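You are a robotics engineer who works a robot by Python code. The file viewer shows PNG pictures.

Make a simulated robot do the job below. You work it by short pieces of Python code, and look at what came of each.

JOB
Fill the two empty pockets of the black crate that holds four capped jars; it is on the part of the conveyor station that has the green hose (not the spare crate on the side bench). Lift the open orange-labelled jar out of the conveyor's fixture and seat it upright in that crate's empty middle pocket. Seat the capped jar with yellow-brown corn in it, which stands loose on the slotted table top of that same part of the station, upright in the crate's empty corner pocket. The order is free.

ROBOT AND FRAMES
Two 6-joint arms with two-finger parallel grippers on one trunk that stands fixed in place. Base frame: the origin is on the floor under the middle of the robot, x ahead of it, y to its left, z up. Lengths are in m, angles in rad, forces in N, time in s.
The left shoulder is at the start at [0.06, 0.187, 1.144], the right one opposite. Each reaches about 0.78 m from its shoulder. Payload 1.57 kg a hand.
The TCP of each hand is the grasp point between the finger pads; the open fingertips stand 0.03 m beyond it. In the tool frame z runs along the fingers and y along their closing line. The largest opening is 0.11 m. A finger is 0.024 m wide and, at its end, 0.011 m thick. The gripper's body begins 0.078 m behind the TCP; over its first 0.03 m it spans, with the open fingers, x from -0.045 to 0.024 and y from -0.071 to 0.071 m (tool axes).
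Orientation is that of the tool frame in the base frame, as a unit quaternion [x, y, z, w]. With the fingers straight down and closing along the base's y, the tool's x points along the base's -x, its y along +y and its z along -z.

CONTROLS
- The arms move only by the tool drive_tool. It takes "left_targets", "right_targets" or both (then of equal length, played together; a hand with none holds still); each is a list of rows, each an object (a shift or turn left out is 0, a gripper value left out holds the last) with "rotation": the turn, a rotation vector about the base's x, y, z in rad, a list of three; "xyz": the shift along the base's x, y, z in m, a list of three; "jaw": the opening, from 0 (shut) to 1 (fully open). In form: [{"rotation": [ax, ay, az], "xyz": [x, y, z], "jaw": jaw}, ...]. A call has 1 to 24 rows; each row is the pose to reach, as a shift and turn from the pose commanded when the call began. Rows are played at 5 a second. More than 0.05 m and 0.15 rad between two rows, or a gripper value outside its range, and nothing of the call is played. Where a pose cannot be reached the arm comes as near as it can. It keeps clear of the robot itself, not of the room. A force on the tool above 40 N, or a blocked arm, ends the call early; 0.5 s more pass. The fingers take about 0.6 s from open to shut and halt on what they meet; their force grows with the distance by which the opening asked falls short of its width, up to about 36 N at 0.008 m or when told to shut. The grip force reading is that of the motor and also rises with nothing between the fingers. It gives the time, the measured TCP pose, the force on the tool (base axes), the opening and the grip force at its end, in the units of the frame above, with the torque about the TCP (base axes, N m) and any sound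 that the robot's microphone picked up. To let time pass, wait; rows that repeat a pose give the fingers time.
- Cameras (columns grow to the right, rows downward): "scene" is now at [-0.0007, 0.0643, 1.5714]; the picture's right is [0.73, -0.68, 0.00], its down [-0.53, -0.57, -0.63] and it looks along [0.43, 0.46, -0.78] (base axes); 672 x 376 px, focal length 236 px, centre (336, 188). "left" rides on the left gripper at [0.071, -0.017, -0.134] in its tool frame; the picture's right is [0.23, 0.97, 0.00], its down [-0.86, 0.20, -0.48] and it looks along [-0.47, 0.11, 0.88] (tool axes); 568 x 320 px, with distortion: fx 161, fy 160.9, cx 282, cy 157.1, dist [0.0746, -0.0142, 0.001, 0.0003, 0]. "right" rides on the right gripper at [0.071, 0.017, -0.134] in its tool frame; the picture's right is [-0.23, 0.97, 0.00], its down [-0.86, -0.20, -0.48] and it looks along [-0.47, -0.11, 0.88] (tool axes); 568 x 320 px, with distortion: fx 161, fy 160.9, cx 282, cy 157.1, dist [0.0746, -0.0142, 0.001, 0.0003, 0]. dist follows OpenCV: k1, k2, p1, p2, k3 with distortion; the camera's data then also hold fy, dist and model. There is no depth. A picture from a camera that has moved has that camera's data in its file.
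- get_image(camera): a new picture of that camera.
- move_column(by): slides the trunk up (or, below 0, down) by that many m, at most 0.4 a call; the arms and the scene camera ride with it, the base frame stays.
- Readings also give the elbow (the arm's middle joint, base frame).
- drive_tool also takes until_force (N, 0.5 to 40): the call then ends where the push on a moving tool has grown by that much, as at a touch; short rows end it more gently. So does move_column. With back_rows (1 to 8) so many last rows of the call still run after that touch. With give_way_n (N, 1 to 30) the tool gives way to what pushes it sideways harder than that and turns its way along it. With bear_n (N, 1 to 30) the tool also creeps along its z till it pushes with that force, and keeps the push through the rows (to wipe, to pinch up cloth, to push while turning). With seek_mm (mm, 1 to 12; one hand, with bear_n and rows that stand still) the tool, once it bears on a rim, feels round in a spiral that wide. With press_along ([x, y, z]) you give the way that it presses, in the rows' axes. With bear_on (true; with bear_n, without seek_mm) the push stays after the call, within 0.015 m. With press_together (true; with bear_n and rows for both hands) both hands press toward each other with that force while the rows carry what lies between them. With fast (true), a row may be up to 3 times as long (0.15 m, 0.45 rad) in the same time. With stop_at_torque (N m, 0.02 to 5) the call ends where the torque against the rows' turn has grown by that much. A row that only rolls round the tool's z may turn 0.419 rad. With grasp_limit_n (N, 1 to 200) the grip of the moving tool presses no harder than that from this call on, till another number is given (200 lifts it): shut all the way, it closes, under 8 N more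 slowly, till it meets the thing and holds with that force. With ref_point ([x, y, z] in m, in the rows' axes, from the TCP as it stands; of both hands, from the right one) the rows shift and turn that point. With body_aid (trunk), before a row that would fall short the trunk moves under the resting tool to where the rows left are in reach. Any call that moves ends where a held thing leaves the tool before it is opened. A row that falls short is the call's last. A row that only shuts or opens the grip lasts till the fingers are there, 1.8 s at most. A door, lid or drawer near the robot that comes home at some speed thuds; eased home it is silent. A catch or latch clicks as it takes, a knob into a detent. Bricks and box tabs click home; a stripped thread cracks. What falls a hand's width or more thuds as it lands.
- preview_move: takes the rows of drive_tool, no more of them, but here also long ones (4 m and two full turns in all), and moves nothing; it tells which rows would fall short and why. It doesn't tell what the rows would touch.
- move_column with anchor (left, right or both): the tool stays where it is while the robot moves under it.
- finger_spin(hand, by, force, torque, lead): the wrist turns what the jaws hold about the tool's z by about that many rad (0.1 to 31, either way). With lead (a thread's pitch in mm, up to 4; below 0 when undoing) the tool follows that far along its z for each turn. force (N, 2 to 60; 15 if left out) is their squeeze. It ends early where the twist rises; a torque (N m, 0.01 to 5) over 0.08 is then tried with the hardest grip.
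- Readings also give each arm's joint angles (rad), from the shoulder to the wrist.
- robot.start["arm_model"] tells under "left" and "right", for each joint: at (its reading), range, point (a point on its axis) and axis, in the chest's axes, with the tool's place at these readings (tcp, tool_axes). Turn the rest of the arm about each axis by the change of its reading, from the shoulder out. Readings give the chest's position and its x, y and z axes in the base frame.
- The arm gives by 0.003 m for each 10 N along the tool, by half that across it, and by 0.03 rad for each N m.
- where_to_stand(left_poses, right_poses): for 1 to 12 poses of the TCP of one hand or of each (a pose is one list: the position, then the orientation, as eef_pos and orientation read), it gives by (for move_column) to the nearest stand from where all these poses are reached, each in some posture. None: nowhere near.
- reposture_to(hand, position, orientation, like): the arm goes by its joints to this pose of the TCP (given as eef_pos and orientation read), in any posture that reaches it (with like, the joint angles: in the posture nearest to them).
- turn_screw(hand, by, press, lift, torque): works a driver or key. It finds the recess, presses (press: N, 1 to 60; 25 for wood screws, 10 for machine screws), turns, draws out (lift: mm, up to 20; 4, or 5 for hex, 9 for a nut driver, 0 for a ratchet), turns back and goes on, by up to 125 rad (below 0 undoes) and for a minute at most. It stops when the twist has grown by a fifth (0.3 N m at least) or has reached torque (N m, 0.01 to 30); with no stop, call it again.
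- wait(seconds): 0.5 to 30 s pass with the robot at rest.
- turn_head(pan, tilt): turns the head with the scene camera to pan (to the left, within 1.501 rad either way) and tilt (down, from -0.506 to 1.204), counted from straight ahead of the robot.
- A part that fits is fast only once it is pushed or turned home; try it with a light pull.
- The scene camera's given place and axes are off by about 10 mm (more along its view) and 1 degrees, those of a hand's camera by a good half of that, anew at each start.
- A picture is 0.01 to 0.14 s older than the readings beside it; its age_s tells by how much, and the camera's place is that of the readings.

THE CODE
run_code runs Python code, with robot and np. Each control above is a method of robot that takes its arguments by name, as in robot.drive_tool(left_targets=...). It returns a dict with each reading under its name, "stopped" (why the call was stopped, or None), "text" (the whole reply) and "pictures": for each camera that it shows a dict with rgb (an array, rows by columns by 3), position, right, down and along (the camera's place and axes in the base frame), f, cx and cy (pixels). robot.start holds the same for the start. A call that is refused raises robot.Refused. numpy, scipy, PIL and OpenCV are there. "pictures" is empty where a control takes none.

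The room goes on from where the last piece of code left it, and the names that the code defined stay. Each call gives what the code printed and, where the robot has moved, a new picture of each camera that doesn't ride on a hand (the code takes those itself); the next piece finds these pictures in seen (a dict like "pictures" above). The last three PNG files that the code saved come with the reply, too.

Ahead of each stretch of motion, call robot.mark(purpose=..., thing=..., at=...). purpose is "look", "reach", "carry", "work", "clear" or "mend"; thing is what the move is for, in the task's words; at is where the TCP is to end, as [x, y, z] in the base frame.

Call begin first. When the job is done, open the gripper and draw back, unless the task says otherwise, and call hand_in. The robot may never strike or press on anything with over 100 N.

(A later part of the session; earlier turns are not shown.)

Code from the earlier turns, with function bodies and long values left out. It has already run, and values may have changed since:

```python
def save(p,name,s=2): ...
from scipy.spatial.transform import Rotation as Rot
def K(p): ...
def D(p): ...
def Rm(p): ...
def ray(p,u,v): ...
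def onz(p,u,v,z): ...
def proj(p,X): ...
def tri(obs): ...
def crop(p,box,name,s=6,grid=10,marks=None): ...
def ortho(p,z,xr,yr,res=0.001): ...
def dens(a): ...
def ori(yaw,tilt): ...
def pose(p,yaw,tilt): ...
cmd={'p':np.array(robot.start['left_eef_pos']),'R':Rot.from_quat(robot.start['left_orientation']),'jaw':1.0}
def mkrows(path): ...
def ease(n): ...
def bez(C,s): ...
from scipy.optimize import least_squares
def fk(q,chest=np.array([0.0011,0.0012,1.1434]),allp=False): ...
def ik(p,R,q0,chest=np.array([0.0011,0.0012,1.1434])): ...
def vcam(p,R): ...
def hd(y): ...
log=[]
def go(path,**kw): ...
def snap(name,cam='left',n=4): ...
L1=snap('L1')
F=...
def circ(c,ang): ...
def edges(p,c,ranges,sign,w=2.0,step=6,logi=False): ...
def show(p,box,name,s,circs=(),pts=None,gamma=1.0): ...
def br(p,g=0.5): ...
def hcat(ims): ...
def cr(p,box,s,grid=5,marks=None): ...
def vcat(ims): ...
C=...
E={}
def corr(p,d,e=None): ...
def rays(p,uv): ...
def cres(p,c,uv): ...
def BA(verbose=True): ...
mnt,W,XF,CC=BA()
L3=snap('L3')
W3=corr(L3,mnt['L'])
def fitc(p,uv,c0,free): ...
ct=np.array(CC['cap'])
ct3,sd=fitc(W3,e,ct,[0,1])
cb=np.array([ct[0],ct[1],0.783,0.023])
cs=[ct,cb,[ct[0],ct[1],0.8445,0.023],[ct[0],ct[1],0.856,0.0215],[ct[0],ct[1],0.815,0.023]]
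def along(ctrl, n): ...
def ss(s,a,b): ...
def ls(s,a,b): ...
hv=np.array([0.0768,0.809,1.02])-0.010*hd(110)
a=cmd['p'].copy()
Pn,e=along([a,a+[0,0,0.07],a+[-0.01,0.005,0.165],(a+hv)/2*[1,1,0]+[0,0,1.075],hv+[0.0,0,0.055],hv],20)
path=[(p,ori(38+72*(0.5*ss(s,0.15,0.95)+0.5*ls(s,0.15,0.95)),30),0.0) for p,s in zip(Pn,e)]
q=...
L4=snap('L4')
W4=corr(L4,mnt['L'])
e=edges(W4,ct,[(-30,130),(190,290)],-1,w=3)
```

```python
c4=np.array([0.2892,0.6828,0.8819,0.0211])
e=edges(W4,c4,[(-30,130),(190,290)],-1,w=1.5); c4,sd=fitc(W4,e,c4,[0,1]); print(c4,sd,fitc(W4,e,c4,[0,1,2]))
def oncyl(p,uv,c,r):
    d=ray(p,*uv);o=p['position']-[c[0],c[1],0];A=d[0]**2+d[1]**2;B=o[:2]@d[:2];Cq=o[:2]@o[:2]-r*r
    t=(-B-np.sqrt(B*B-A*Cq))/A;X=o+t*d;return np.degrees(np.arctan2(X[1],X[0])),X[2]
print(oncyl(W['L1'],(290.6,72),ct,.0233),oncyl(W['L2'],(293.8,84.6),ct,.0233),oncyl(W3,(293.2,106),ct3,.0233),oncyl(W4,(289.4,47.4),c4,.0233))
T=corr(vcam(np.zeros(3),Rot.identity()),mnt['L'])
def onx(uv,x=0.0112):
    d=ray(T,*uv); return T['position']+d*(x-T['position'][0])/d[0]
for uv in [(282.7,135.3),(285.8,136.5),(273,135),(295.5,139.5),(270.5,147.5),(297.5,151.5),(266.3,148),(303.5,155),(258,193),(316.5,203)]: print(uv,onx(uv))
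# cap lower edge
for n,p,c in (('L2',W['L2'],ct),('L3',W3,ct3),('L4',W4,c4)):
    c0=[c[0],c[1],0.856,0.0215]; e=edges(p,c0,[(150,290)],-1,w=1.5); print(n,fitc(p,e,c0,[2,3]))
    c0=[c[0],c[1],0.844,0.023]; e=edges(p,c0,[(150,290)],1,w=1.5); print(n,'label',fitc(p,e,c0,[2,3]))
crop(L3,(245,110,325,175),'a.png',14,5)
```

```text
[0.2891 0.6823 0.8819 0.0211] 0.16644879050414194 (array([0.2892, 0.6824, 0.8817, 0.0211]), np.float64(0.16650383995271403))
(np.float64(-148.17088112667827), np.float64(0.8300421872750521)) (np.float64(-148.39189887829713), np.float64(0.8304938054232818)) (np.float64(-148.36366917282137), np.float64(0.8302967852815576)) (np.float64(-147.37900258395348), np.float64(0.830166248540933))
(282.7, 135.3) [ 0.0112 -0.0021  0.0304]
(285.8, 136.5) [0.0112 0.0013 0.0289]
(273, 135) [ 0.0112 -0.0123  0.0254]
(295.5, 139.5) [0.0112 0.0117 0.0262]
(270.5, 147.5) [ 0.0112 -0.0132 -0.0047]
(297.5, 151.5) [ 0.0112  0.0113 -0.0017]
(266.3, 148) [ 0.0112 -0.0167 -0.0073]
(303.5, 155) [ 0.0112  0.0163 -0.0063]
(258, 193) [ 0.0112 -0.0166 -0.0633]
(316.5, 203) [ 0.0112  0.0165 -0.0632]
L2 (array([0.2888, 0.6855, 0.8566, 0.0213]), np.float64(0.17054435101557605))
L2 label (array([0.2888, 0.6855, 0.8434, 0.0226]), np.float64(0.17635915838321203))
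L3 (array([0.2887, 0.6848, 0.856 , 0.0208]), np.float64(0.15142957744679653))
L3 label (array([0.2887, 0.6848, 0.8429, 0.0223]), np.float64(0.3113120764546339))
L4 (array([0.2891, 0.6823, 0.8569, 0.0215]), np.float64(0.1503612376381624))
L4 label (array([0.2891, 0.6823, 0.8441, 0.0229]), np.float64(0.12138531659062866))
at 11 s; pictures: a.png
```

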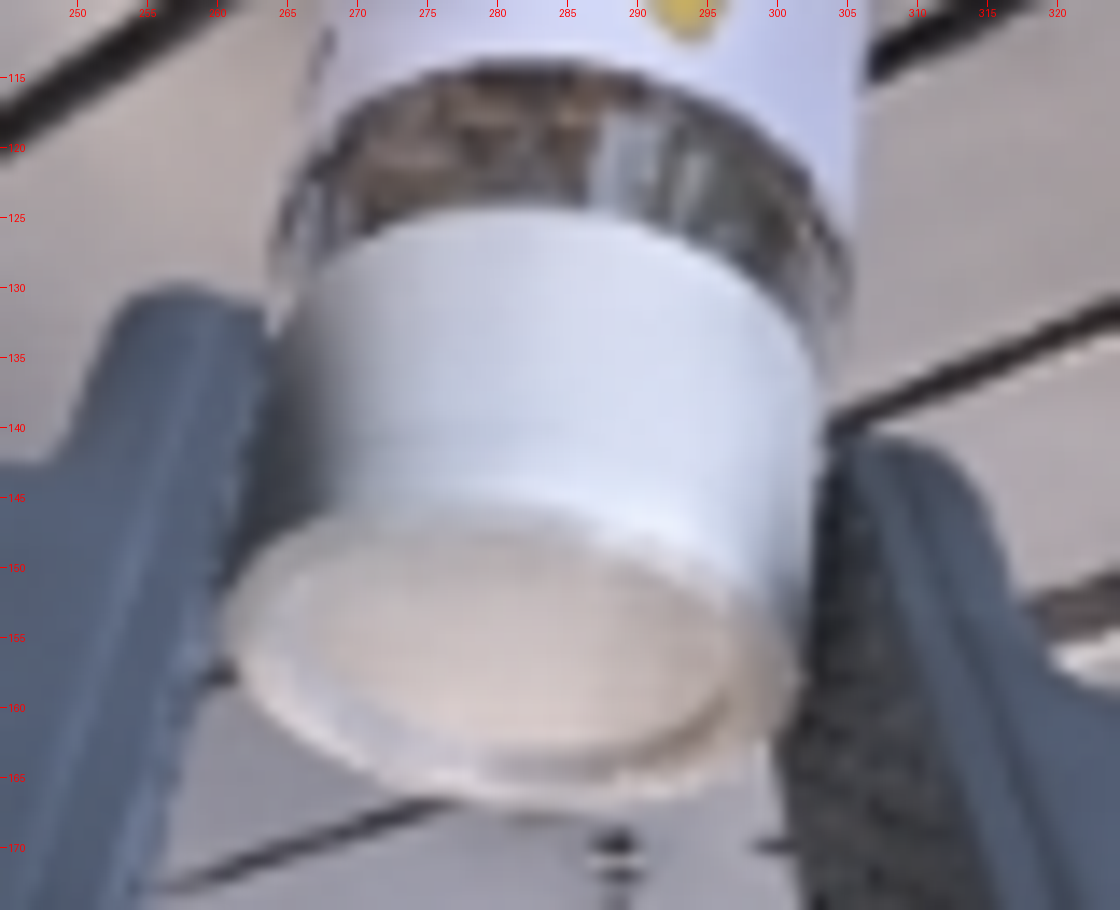

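```python
print('post',tri([(W['L1'],171,70),(W['L2'],18,116)]),tri([(W['L1'],182,49),(W['L2'],8,80)]))
hcat([cr(br(L1,0.45),(430,58,475,100),14),cr(br(L4,0.45),(480,78,530,125),12)]).save('a.png')
for a,b in [((455.5,72),(513,91)),((465,87),(523,111.5)),((463.5,90),(520,117)),((457,90),(513,118)),((450,74),(506,94)),((443,86.5),(487,107))]:
    print(tri([(W['L1'],*a),(W4,*b)]))
print(np.degrees(np.arctan2(*cmd['R'].as_matrix()[1::-1,2])),cmd['p'])
```

```text
post (array([0.3382, 0.5282, 0.9762]), [array([0., 0.]), array([-0.1, -0. ])]) (array([0.3026, 0.5274, 0.975 ]), [array([0.4, 0.7]), array([-2. , -1.6])])
(array([0.0486, 0.8162, 0.8858]), [array([ 0.1, -0.3]), array([-0.3,  0.4])])
(array([0.0465, 0.8309, 0.9081]), [array([ 0.5, -1.3]), array([-1.3,  1.6])])
(array([0.0504, 0.831 , 0.9138]), [array([ 0.3, -0.6]), array([-0.7,  0.8])])
(array([0.0589, 0.8225, 0.918 ]), [array([-0.1,  0.2]), array([ 0.2, -0.2])])
(array([0.0563, 0.8119, 0.8904]), [array([-0.1,  0.2]), array([ 0.2, -0.3])])
(array([0.0635, 0.8351, 0.8853]), [array([ 0.1, -0.3]), array([-0.3,  0.3])])
48.33663004758543 [0.2685 0.6848 1.009 ]
at 11 s; pictures: a.png
```

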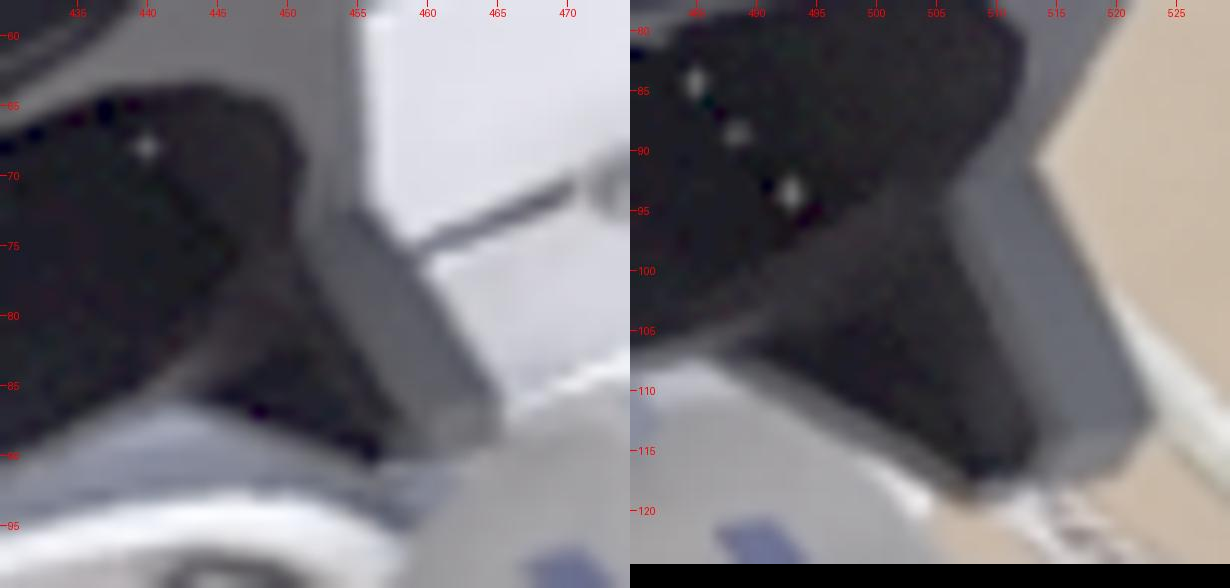

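```python
gp=np.array([0.2891,0.6823,0.8835])-0.008*hd(48)
a=cmd['p'].copy()
path=[(bez([a,gp+[0,0,0.06],gp],s),ori(48,30),min(0.62,0.3*(i+1))) for i,s in enumerate(ease(10))]
path+=[(gp,ori(48,30),0.0)]
robot.mark(purpose='mend',thing='capped corn jar that slipped out of the fingers',at=[float(v) for v in gp])
r=go(path,grasp_limit_n=200)
L5=snap('L5')
if r['stopped'] is None and 0.035<r['left_width']<0.048:
    r=go([(gp+[0,0,0.014*s],ori(48,30),0.0) for s in ease(3)])
L6=snap('L6')
hcat([cr(L5,(240,65,330,190),7),cr(L6,(240,65,330,190),7)]).save('a.png')
```

```text
stopped None t 14.8
  left_eef_pos [0.2849, 0.6767, 0.8833]
  left_force [0.4, -0.5, 0.1]
  left_ft_torque [-0.03, -0.02, 0.01]
  left_width 0.0422
  left_grasp_force 36.0
  left_joint angles [1.225, 0.949, 0.0, 1.585, 1.021, 0.222, -1.349]
  chest position [0.0015, 0.0023, 1.143]
  err [ 0.0012  0.0003 -0.0002] [-0.0033  0.0035  0.0045]
["left joints allow a turn about the tool's z of: [1.571, -4.363]"]
stopped None t 15.7
  left_eef_pos [0.2847, 0.6764, 0.898]
  left_force [-0.7, 0.0, -1.9]
  left_ft_torque [0.06, 0.0, 0.01]
  left_width 0.0422
  left_grasp_force 35.9
  left_joint angles [1.225, 0.911, 0.0, 1.595, 0.918, 0.237, -1.244]
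  chest position [0.0015, 0.0024, 1.143]
  err [0.001  0.     0.0005] [-0.0031  0.0041  0.0019]
["left joints allow a turn about the tool's z of: [1.745, -4.363]"]
at 16 s; pictures: scene, a.png
```

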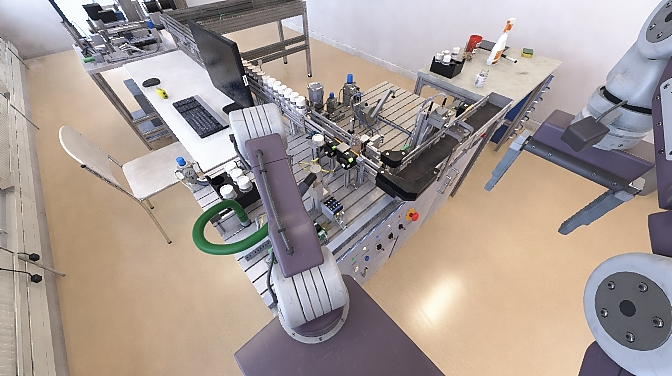

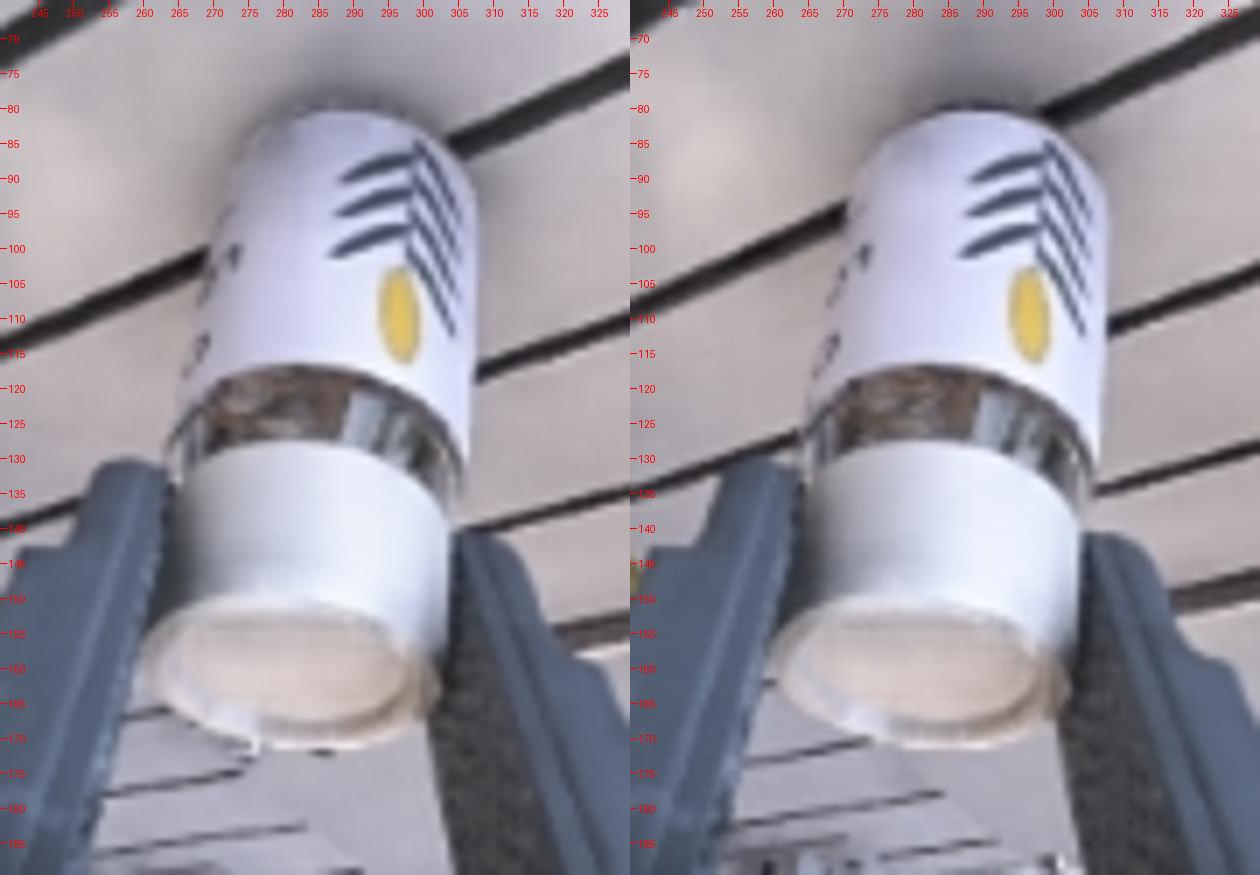

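```python
hv=np.array([0.0762,0.809,1.011])-0.008*hd(106)
a=cmd['p'].copy()
Pn,e=along([a,a+[0,0,0.055],a+[-0.012,0.006,0.14],(a+hv)/2*[1,1,0]+[0,0,1.058],hv+[0.0,0,0.05],hv],20)
path=[(p,ori(48+58*(0.5*ss(s,0.2,0.95)+0.5*ls(s,0.2,0.95)),30),0.0) for p,s in zip(Pn,e)]
for p,_,_ in path[5:]: print(p,round(p[2]-0.1,3))
robot.mark(purpose='carry',thing="capped corn jar to the crate's empty corner pocket",at=[0.079,0.801,0.925])
r=go(path)
L7=snap('L7'); S7=snap('S7','scene'); W7=corr(L7,mnt['L'])
save(L7,'a.png'); show(W7,(225,30,355,180),'b.png',8,[C['pF'],C['pM'],C['cMR']],gamma=0.6)
```

```text
[0.2773 0.6799 0.9759] 0.876
[0.2705 0.6838 0.9994] 0.899
[0.258  0.6912 1.0217] 0.922
[0.2389 0.7029 1.0382] 0.938
[0.2159 0.7171 1.0476] 0.948
[0.192  0.7318 1.0527] 0.953
[0.1683 0.7464 1.0556] 0.956
[0.1455 0.7603 1.0571] 0.957
[0.1244 0.7733 1.0564] 0.956
[0.1057 0.7847 1.0523] 0.952
[0.091  0.7936 1.0438] 0.944
[0.0824 0.7989 1.0318] 0.932
[0.0791 0.8009 1.0208] 0.921
[0.0785 0.8013 1.0135] 0.914
[0.0784 0.8013 1.011 ] 0.911
stopped None t 20.0
  left_eef_pos [0.079, 0.8014, 1.0089]
  left_force [0.9, 0.6, -1.4]
  left_ft_torque [-0.04, 0.0, 0.01]
  left_width 0.0422
  left_grasp_force 35.7
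  left_joint angles [1.464, 0.951, 0.0, 0.988, -0.291, 0.733, 0.553]
  chest position [0.001, 0.0029, 1.143]
  err [ 0.0006  0.0001 -0.0021] [-0.0018  0.0079 -0.0024]
["left joints allow a turn about the tool's z of: [3.491, -2.443]"]
at 20 s; pictures: scene, a.png, b.png
```

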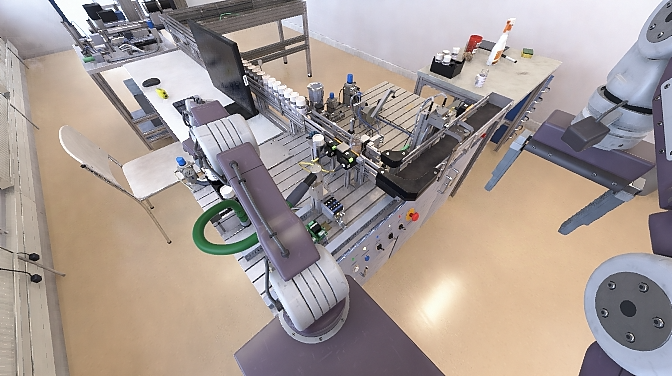

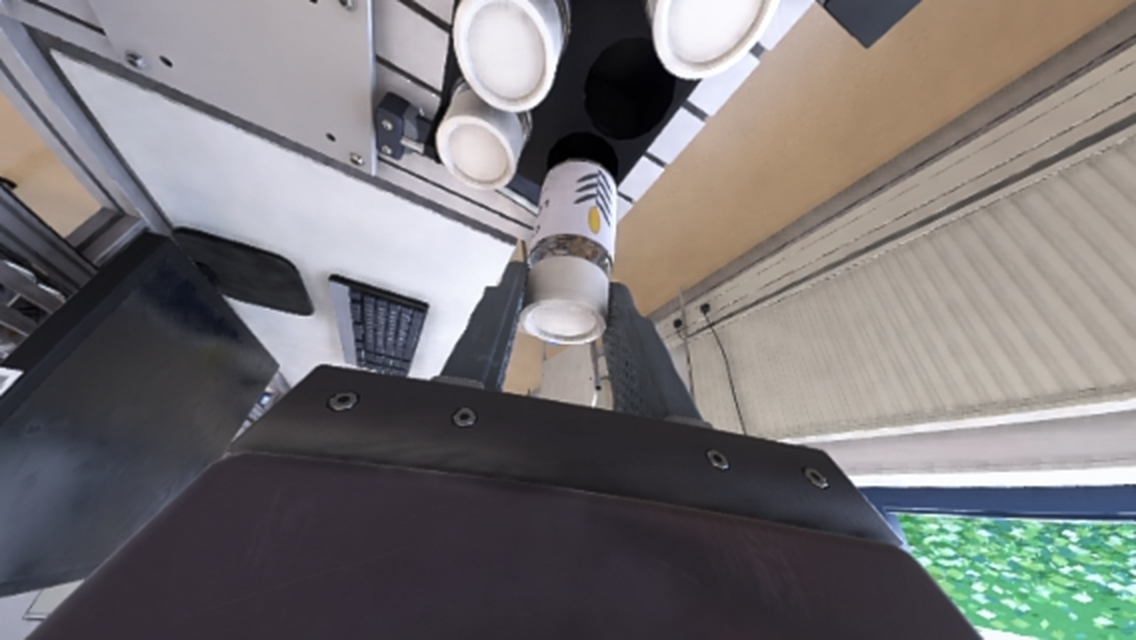

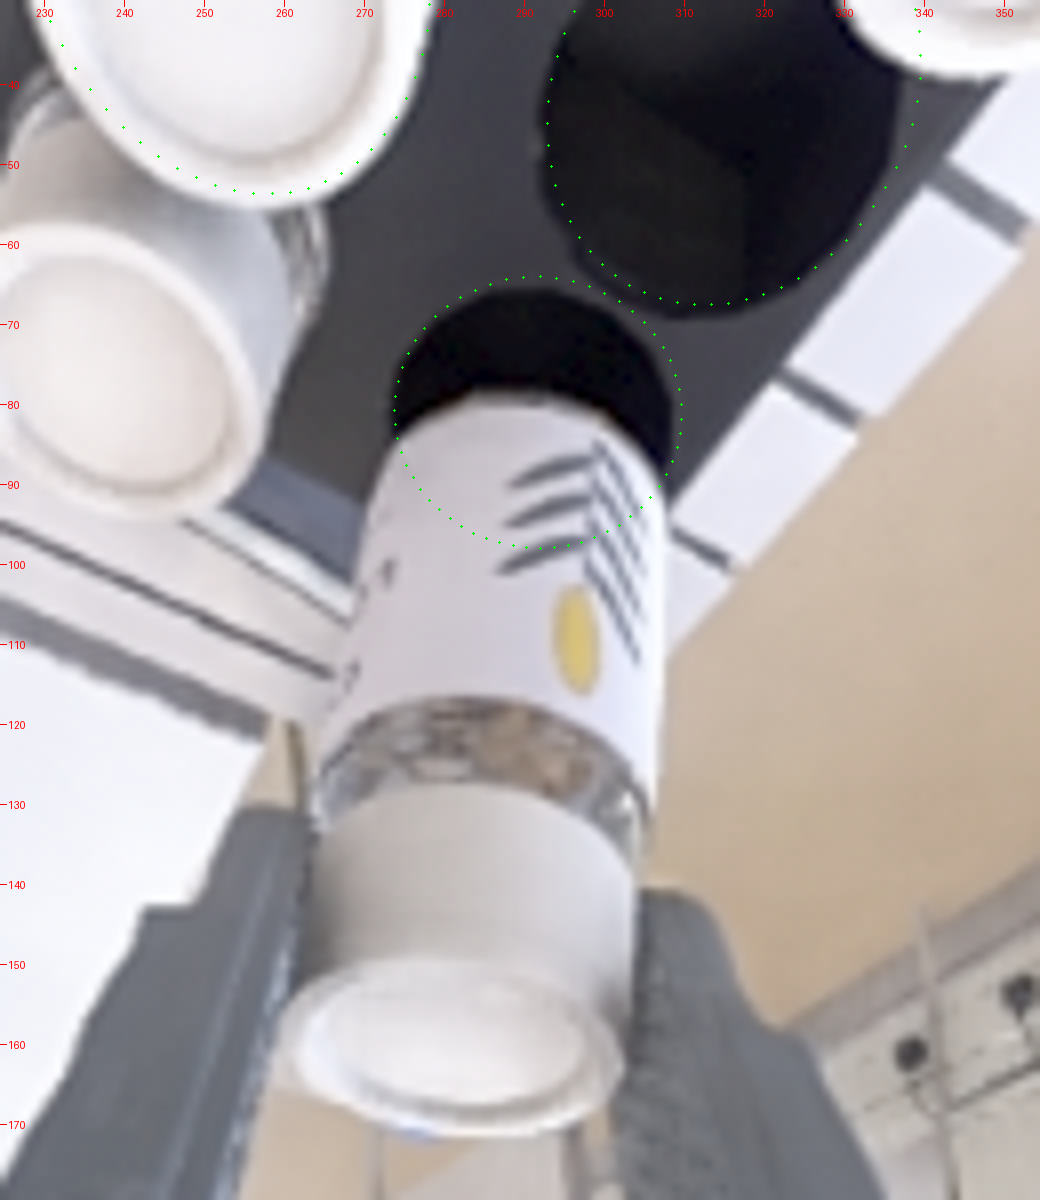

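```python
def blob(p,uv,r=4):
    g=p['rgb'].astype(float).mean(2); uv=np.array(uv,float)
    for _ in range(3):
        u,v=np.round(uv).astype(int); w=g[v-r:v+r+1,u-r:u+r+1]; w=np.clip(np.median(w)-w-8,0,None)
        yy,xx=np.mgrid[v-r:v+r+1,u-r:u+r+1]; uv=np.array([(w*xx).sum(),(w*yy).sum()])/w.sum()
    return tuple(uv)
W5=corr(L5,mnt['L'])
for n,p,ks in (('L4',W4,('pA','pB','pC')),('L7',W7,('pB','pD')),('L5',W5,('pA','pB')),('L3',W3,('pA','pB'))):
    for k in ks:
        u=proj(p,XF[k])[0]; F[k][n]=blob(p,u,5 if n=='L7' else 3); print(n,k,u,np.array(F[k][n]))
F['w1']['L7']=(193.3,62.5);F['w2']['L7']=(193,75.5);F['gauge']['L4']=(508,134.7);F['led2']['L4']=(105,115)
s7=np.array([0.001,0.002,0,0])
E['pF','L7']=edges(W7,C['pF']+s7,[(-150,10)],1,w=2,step=6)
E['pM','L7']=edges(W7,C['pM']+s7,[(-90,180)],1,w=2,step=8)
E['cMR','L7']=edges(W7,C['cMR']+s7,[(0,230)],-1,w=2,step=10)
s4=np.array([-0.0005,0,0,0])
E['pF','L4']=edges(W4,C['pF']+s4,[(-190,0),(40,90)],1,w=2,step=10)
E['pM','L4']=edges(W4,C['pM']+s4,[(-55,50),(130,160)],1,w=2,step=10)
for k in ('cNR','cMR'): E[k,'L4']=edges(W4,C[k]+s4,[(0,350)],-1,w=2,step=12)
C['cap2']=c4; E['cap2','L4']=edges(W4,c4,[(-30,130),(190,290)],-1,w=1.5,step=10)
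E['cap2','L5']=edges(W5,c4,[(-20,110)],-1,w=1.5,step=10)
E.pop(('cap2','L5'));E.pop(('cap2','L4'))
mnt,W,XF,CC=BA()
show(W['L7'],(210,0,400,120),'a.png',6,[CC['pF'],CC['pM'],CC['cMR']],np.concatenate([e for (k,m),e in E.items() if m=='L7']),gamma=0.5)
```

```text
L4 pA [323.9562 117.8979] [324.4019 117.8673]
L4 pB [336.319  144.3761] [336.7737 144.4363]
L4 pC [282.4896 130.84  ] [282.7666 130.9098]
L7 pB [164.8023  66.6463] [164.9959  68.2165]
L7 pD [81.5907 28.5494] [82.6389 30.3676]
L5 pA [335.5811 163.3117] [336.0179 163.3762]
L5 pB [348.4029 185.2911] [348.9648 185.436 ]
L3 pA [349.7392 156.6477] [349.9836 156.2438]
L3 pB [369.8008 179.5447] [370.3184 179.1993]
pA [0.2771 0.8559 0.7897] [-0.1 -0.  -0.1  0.1 -0.  -0.1 -0.   0.  -0.  -0.   0.1  0. ]
pB [0.2777 0.9712 0.7886] [-0.  -0.   0.1  0.2  0.2 -0.   0.   0.   0.  -0.1 -0.1 -0.  -0.1  0. ]
pC [0.393  0.8557 0.7895] [-0.   0.1 -0.  -0.1 -0.   0.   0.1 -0. ]
pD [0.3937 0.9712 0.7887] [-0.1 -0.   0.1 -0.  -0.   0. ]
w1 [0.2212 0.9096 0.811 ] [ 0.1  0.2  0.2  0.2  0.1 -0.2 -0.1 -0.1]
w2 [0.2211 0.9369 0.8102] [ 0.1  0.2  0.   0.2 -0.   0.   0.2 -0.2]
crb [0.1691 0.6807 0.8166] [-0.3  0.2 -0.2  0.9  0.3 -0.2]
ear_far [0.1699 0.8387 0.9079] [ 0.1  0.5  0.  -0.2  0.1  0. ]
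led1 [0.477  0.4977 0.9535] [ 0.1  0.1 -0.2 -0.3  0.3 -0.  -0.2 -0.4  0.1  0.3]
led2 [0.4756 0.5908 0.9537] [ 0.5 -0.1 -0.3  0.3 -0.2  0.1  0.   0.3 -0.2  0. ]
conn [0.451  0.5101 0.9368] [-0.1  0.2  0.1 -0.6  0.3  0.3]
lampg [0.2793 0.2727 0.7574] [ 0.2  0.1  0.1 -0.1  0.3  0.2]
lampw [0.3391 0.2731 0.755 ] [ 0.1  0.1 -0.3 -0.1 -0.  -0.2]
lampb [0.4079 0.273  0.7563] [-0.   0.3 -0.2 -0.2 -0.2 -0.1]
lampr [0.5418 0.2715 0.7594] [-0.1 -0.  -0.2 -0.  -0.2 -0.3]
scr [0.504  0.3715 0.9673] [ 0.1  0.2  0.  -0.1  0.2  0.3]
scr2 [0.5897 0.419  0.9687] [ 0.2  0.3 -0.2  0.   0.  -0.2]
scr3 [0.6344 0.3809 0.9693] [ 0.2  0.2  0.   0.   0.  -0.2]
gauge [0.0102 0.9429 0.8667] [ 0.2 -0.1 -0.3 -0.2  0.1  0.8  0.   0.2]
cap L1 27 -0.03 0.11
cap L2 48 0.04 0.37
cap L0 11 0.05 0.21
cNR L1 30 0.1 0.26
cMR L1 29 0.06 0.3
pF L1 30 -0.01 0.27
pM L1 17 -0.07 0.15
pF L0 18 -0.01 0.18
pF S1 10 -0.12 0.25
cNR L2 28 -0.1 0.23
cMR L2 30 0.11 0.71
pF L2 15 -0.07 0.27
pM L2 10 -0.22 1.05
pF L7 27 0.0 0.18
pM L7 30 0.02 0.3
cMR L7 23 -0.0 0.22
pF L4 24 0.11 0.29
pM L4 13 -0.0 0.21
cNR L4 30 0.09 0.48
cMR L4 29 -0.03 0.24
grip [0.0109 0.0302 0.0006] [ 0.0229 -0.0868  0.0456  0.025 ] [-0.2  0.  -0.2 -0.2  0.3  0.2 -0.1 -0.2 -0.3 -0.1 -0.5  0.5  0.3 -0.2
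  0.2  0.1] [-0.1  0.2 -0.  -0.2  0.   0.2  0.1 -0.2]
{'L': array([-0.0015,  0.0003,  0.0043, -0.0005, -0.0022,  0.0028]), 'S': array([ 0.0035,  0.0008, -0.0039,  0.0027, -0.0006,  0.0087]), 'R': array([-0.0026, -0.0062,  0.0063, -0.0015,  0.0044, -0.0043])} sdL [0.0021 0.0021 0.0018 0.0004 0.0006 0.0009]
cMR [0.1399 0.7591 0.9234 0.0212] [0.0004 0.001  0.0011 0.0001]
cNR [0.1399 0.7083 0.9235 0.0212] [0.0005 0.0009 0.0012 0.0001]
cap [0.2885 0.6859 0.8816 0.0211] [0.0009 0.001  0.0014 0.0002]
pF [0.0764 0.8098 0.8845 0.0243] [0.0006 0.0012 0.0013 0.0001]
pM [0.0763 0.7588 0.8848 0.0244] [0.0005 0.001  0.0013 0.0002]
at 20 s; pictures: a.png
```

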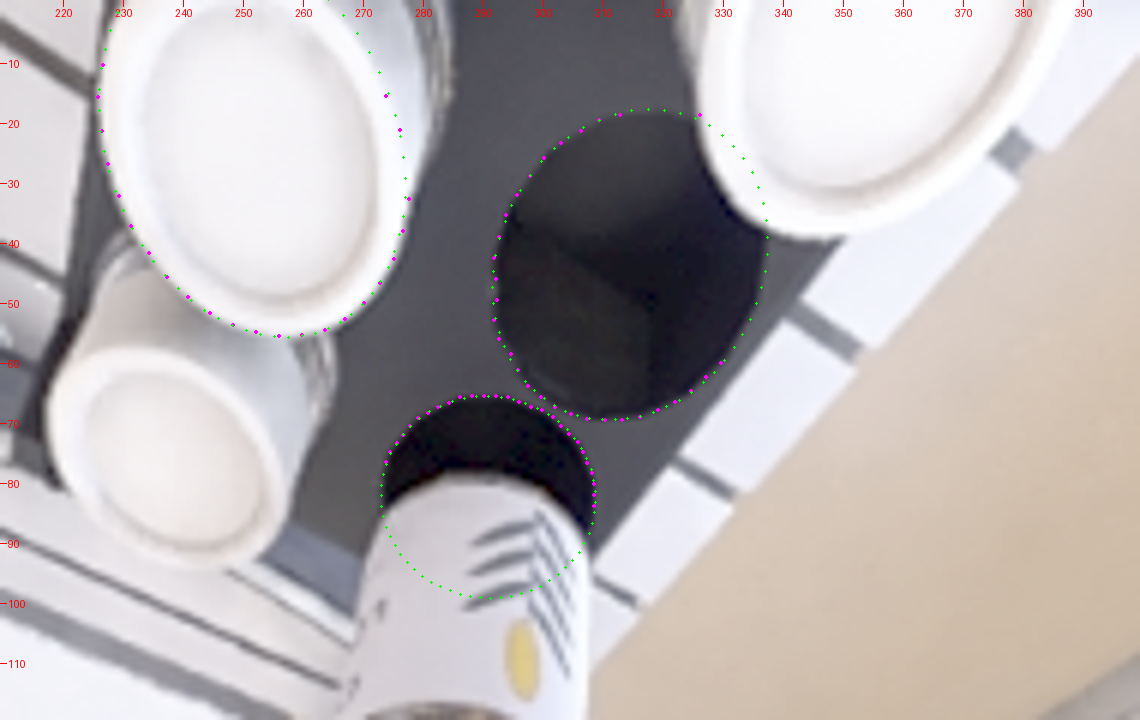

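```python
ct=CC['cap']
zb=[];zl=[]
for n in ('L1','L2'):
    p=W[n]; cb=np.array([ct[0],ct[1],0.785,0.023]); e=edges(p,cb,[(160,270)],-1,w=1.5); zb.append(fitc(p,e,cb,[2])[0][2])
    cl=np.array([ct[0],ct[1],0.844,0.023]); e=edges(p,cl,[(150,290)],1,w=1.5); zl.append(fitc(p,e,cl,[2])[0][2])
print(zb,zl)
e=edges(W['L4'],c4,[(-30,130),(190,290)],-1,w=1.5); c4,_=fitc(W['L4'],e,[c4[0],c4[1],ct[2],ct[3]],[0,1]); print('before grip',c4)
def mapc(X,a,b): return b['position']+Rm(b)@(Rm(a).T@(np.array(X[:3])-a['position']))
p=W['L5']
for nm,z,rr,rg,sg in (('top',ct[2],ct[3],[(-10,105)],-1),('label',zl[1],0.023,[(165,295)],1),('base',zb[1],0.023,[(165,295)],-1)):
    c=np.array([c4[0]+0.0005,c4[1]-0.0005,z,rr]); e=edges(p,c,rg,sg,w=1.5); c,sd=fitc(p,e,c,[0,1]); X=mapc(c,p,W['L7']); print(nm,c,sd,X)
    c7=np.r_[X,rr]; e=edges(W['L7'],c7,[(a+58,b+58) for a,b in rg],sg,w=1.5); print('   direct',fitc(W['L7'],e,c7,[0,1]))
    print('   pre',mapc([c4[0],c4[1],z],p,W['L7']))
print('axis',Rm(W['L7'])@Rm(p).T@[0,0,1])
crop(L7,(260,55,320,135),'a.png',14,5)
```

```text
[np.float64(0.7847666705901043), np.float64(0.7846380509008137)] [np.float64(0.8441830240625697), np.float64(0.8436231240881339)]
before grip [0.2895 0.6824 0.8816 0.0211]
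top [0.2886 0.682  0.8816 0.0211] 0.4564354420688265 [0.0775 0.8086 1.009 ]
   direct (array([0.0772, 0.8084, 1.009 , 0.0211]), np.float64(0.1635756727806249))
   pre [0.0777 0.8095 1.009 ]
label [0.2892 0.6826 0.8436 0.023 ] 0.1369875432985144 [0.0771 0.8093 0.971 ]
   direct (array([0.0771, 0.8092, 0.971 , 0.023 ]), np.float64(0.25171212284504174))
   pre [0.0774 0.8094 0.971 ]
base [0.289  0.6834 0.7846 0.023 ] 0.43226997646140963 [0.0759 0.8095 0.9121]
   direct (array([0.0763, 0.8092, 0.9121, 0.023 ]), np.float64(0.3870550109220548))
   pre [0.077  0.8094 0.912 ]
axis [0.0065 0.0011 1.    ]
at 20 s; pictures: a.png
```

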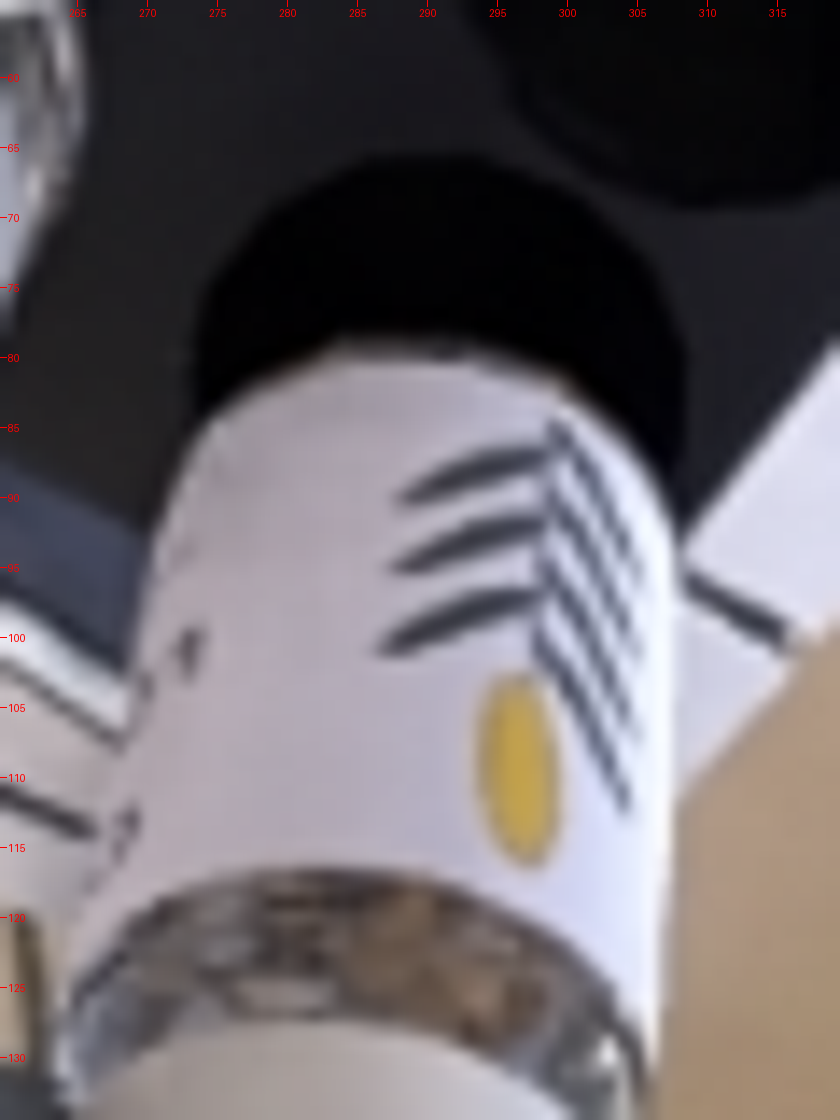

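```python
a=cmd['p'].copy()
dz=[0.004,0.009,0.014,0.019,0.023,0.027,0.031,0.036,0.041,0.046,0.051,0.056,0.061,0.066,0.071,0.0755,0.0795,0.0825,0.0845,0.086,0.0872,0.0882]
path=[(a+np.array([-0.0003,0.0005,0])*min(1,d/0.015)+np.array([-0.0003,0.0001,0])*ls(d,0.03,0.08)+[0,0,-d],cmd['R'],0.0) for d in dz]
r=go(path,until_force=6)
L8=snap('L8'); W8=corr(L8,mnt['L'])
save(L8,'a.png'); show(W8,(170,60,370,200),'b.png',6,[CC['pF'],CC['pM'],CC['cMR']],gamma=0.6)
print(mapc([0.0774,0.8086,1.009],W['L7'],W8))
```

```text
stopped None t 24.8
  left_eef_pos [0.0792, 0.8025, 0.9253]
  left_force [-1.2, -0.1, 3.0]
  left_ft_torque [0.05, 0.03, 0.02]
  left_width 0.0422
  left_grasp_force 36.2
  left_joint angles [1.466, 1.096, 0.0, 1.049, -0.386, 0.536, 0.667]
  chest position [-0.0003, 0.0013, 1.1432]
  err [0.0014 0.0006 0.0025] [ 0.0028  0.0068 -0.0014]
["left joints allow a turn about the tool's z of: [3.665, -2.269]"]
[0.0756 0.8083 0.9248]
at 25 s; pictures: scene, a.png, b.png
```

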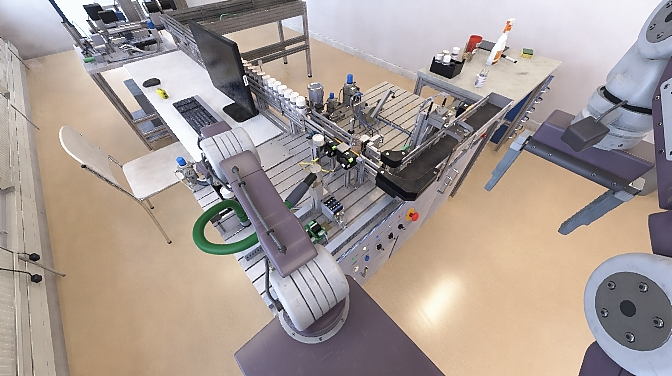

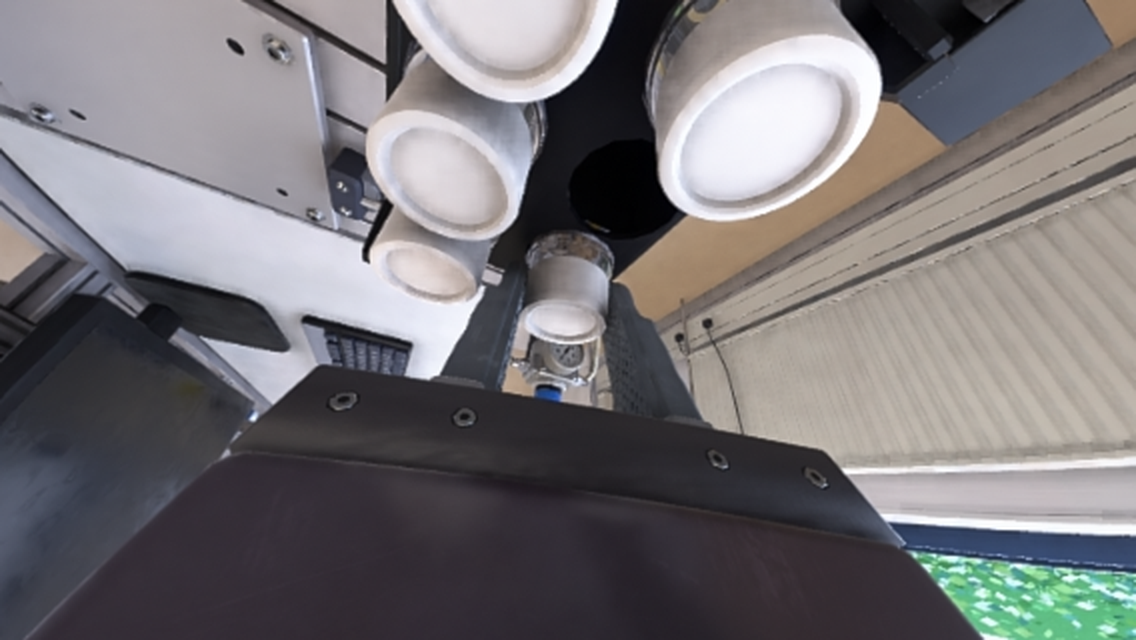

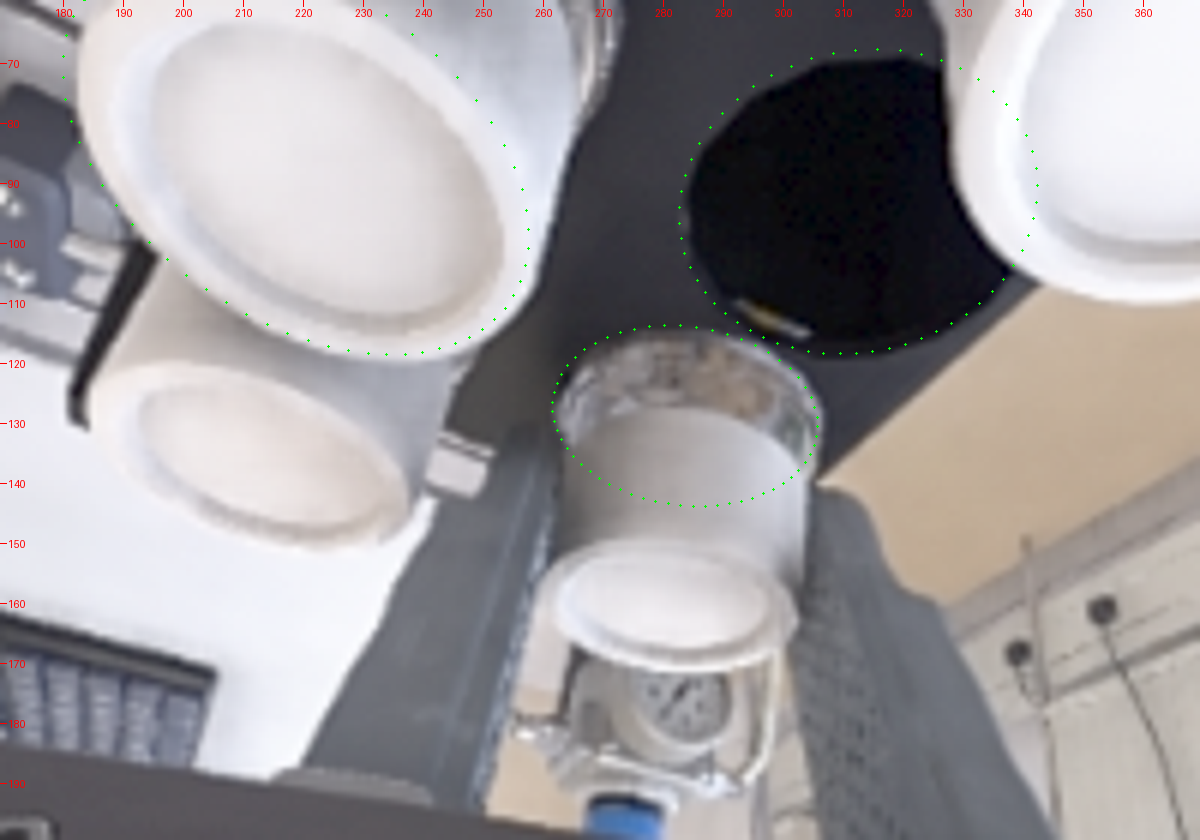

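```python
S8=snap('S8','scene',8); R8=snap('R8','right',8); WS=corr(S8,mnt['S']); WR=corr(R8,mnt['R'])
print(tri([(W['L0'],316.3,198.5),(W['R0'],520,101),(W['L1'],139,143),(W['S1'],356.3,137.5)]))
vcat([hcat([ortho(p,0.985,(0.46,0.62),(0.46,0.62),0.0003) for p in (W['L0'],WR)]),hcat([ortho(p,0.985,(0.46,0.62),(0.46,0.62),0.0003) for p in (WS,W['L1'])])]).save('a.png')
crop(L4,(0,50,110,150),'b.png',10)
crop(S8,(335,120,385,170),'c.png',20,5)
```

```text
(array([0.5467, 0.5435, 0.9801]), [array([0.6, 2.1]), array([2.6, 1.5]), array([-1.4, -1.9]), array([-1.2,  2.2])])
at 25 s; pictures: a.png, b.png, c.png
```

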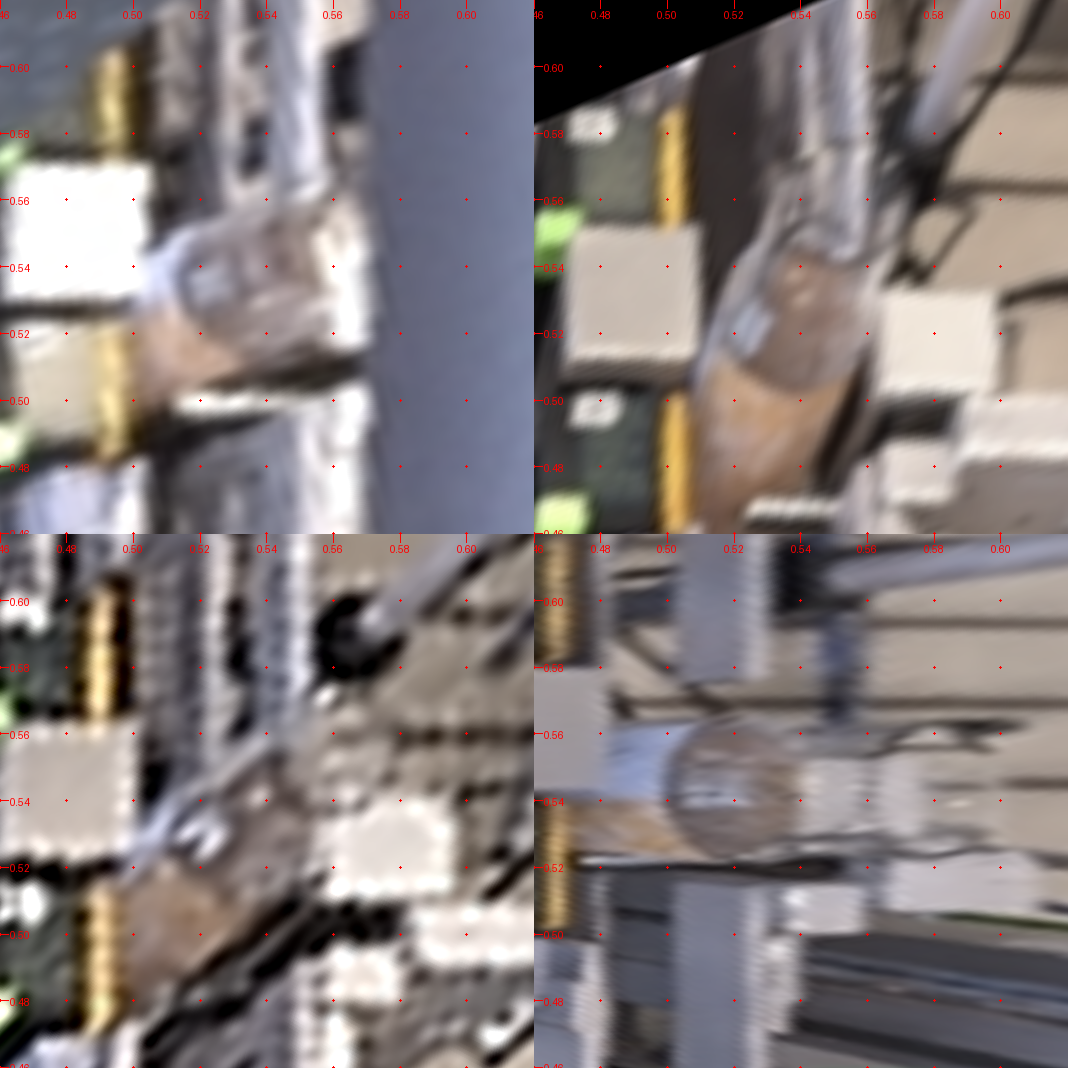

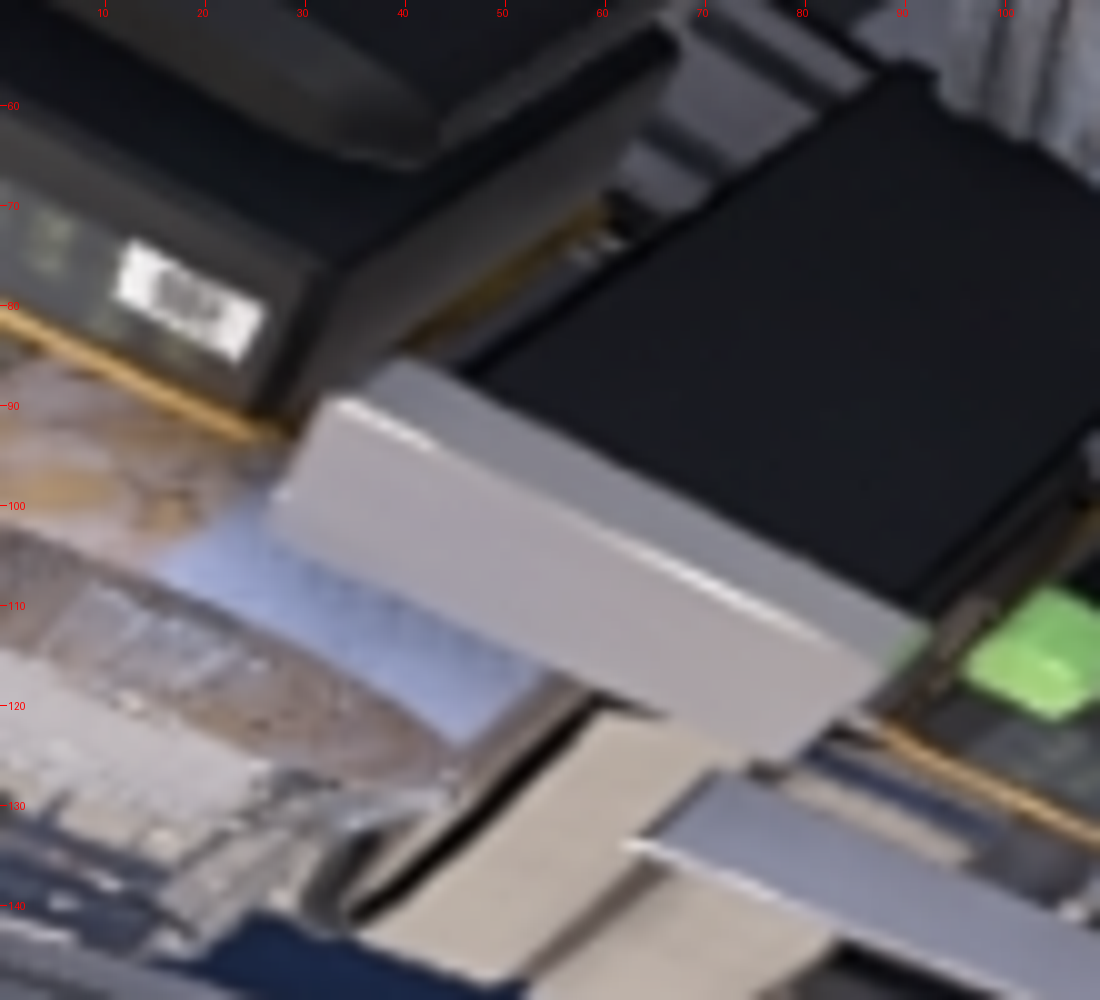

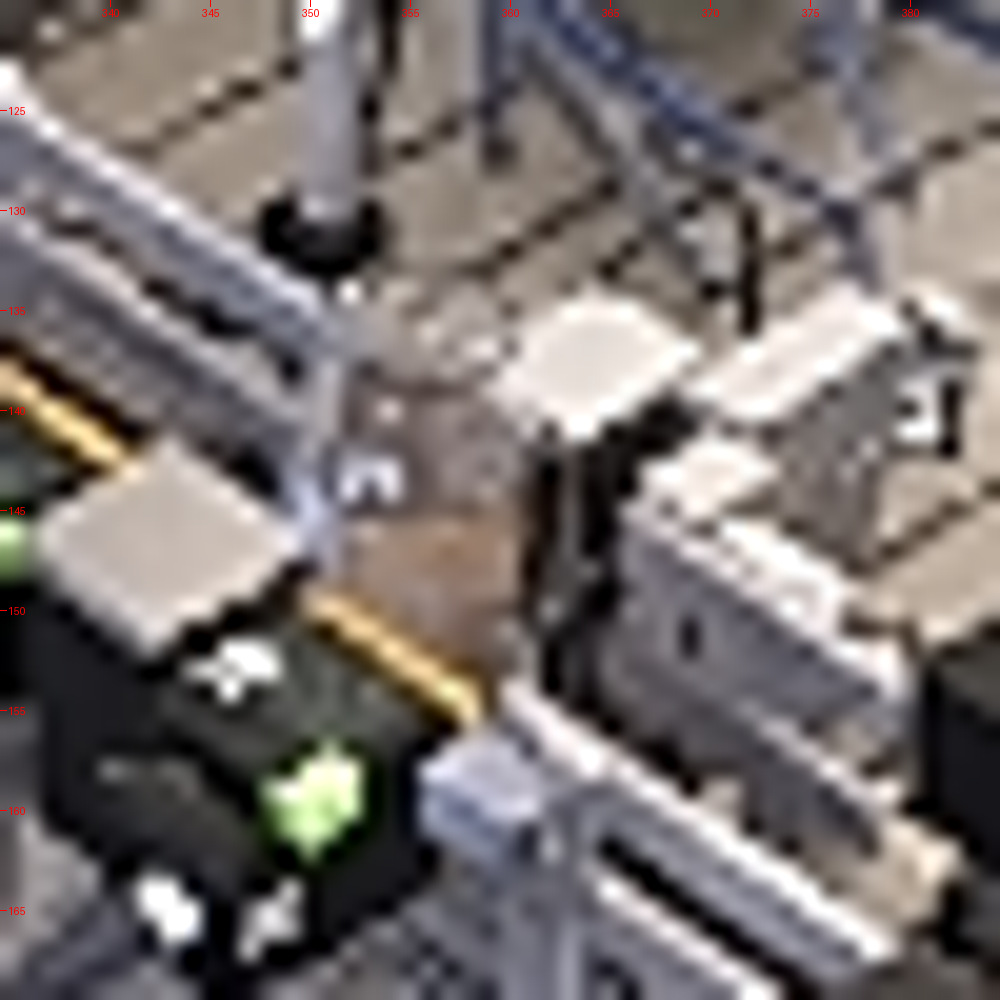

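```python
a=cmd['p'].copy(); Rc=cmd['R']
robot.mark(purpose='clear',thing='capped corn jar in the corner pocket',at=[float(v) for v in a+[0,0,0.05]])
path=[(a,Rc,0.44)]+[(a+[0,0,d],Rc,0.44) for d in (0.004,0.014,0.03,0.05)]
r=go(path)
if r['stopped'] is None:
    L9=snap('L9',n=1)
    a=cmd['p'].copy(); pg=np.array([0.515,0.541,1.075])
    Pn,e=along([a,a+[0.005,-0.005,0.07],(0.22,0.73,1.115),(0.42,0.61,1.125),pg+[-0.015,0.005,0.03],pg],19)
    path=[(p,ori(106*(1-(0.5*ss(s,0.03,0.97)+0.5*ls(s,0.03,0.97))),30),0.44+0.16*ls(s,0.1,0.5)) for p,s in zip(Pn,e)]
    print(max((b[1]*a_[1].inv()).magnitude() for a_,b in zip(path[:-1],path[1:])))
    if max((b[1]*a_[1].inv()).magnitude() for a_,b in zip(path[:-1],path[1:]))>0.148:
        n=21; Pn,e=along([a,a+[0.005,-0.005,0.07],(0.22,0.73,1.115),(0.42,0.61,1.125),pg+[-0.015,0.005,0.03],pg],n)
        path=[(p,ori(106*(1-s),30),0.44+0.16*ls(s,0.1,0.5)) for p,s in zip(Pn,e)]
    pv=robot.preview_move(left_targets=mkrows(path))['text']; print(pv)
    if 'every row' in pv:
        robot.mark(purpose='reach',thing="open orange-labelled jar in the conveyor's fixture",at=[0.532,0.541,1.0])
        r=go(path)
        L10=snap('L10',n=6); S10=snap('S10','scene'); R10=snap('R10','right')
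        save(L9,'a.png'); save(L10,'b.png'); crop(L10,(215,50,355,180),'c.png',8,5)
```

```text
stopped None t 27.7
  left_eef_pos [0.0797, 0.802, 0.9718]
  left_force [0.2, -0.4, -0.2]
  left_ft_torque [0.01, -0.01, 0.03]
  left_width 0.048
  left_grasp_force 0.0
  left_joint angles [1.464, 1.007, 0.0, 1.033, -0.33, 0.637, 0.602]
  chest position [0.0003, 0.0021, 1.1431]
  err [ 0.0019  0.0001 -0.001 ] [-0.0046  0.0075 -0.0023]
["left joints allow a turn about the tool's z of: [3.491, -2.269]"]
0.19830909296626495
every row is in reach
stopped None t 33.1
  left_eef_pos [0.5154, 0.5418, 1.0753]
  left_force [0.3, 0.1, -0.3]
  left_ft_torque [-0.01, 0.03, -0.01]
  left_width 0.0674
  left_grasp_force 0.1
  left_joint angles [0.813, 0.822, 0.0, 0.988, 0.443, 0.995, -0.993]
  chest position [0.0022, 0.0028, 1.1444]
  err [0.0004 0.0008 0.0003] [ 0.0039 -0.0022  0.001 ]
["left joints allow a turn about the tool's z of: [1.92, -4.014]"]
at 33 s; pictures: scene, a.png, b.png, c.png
```

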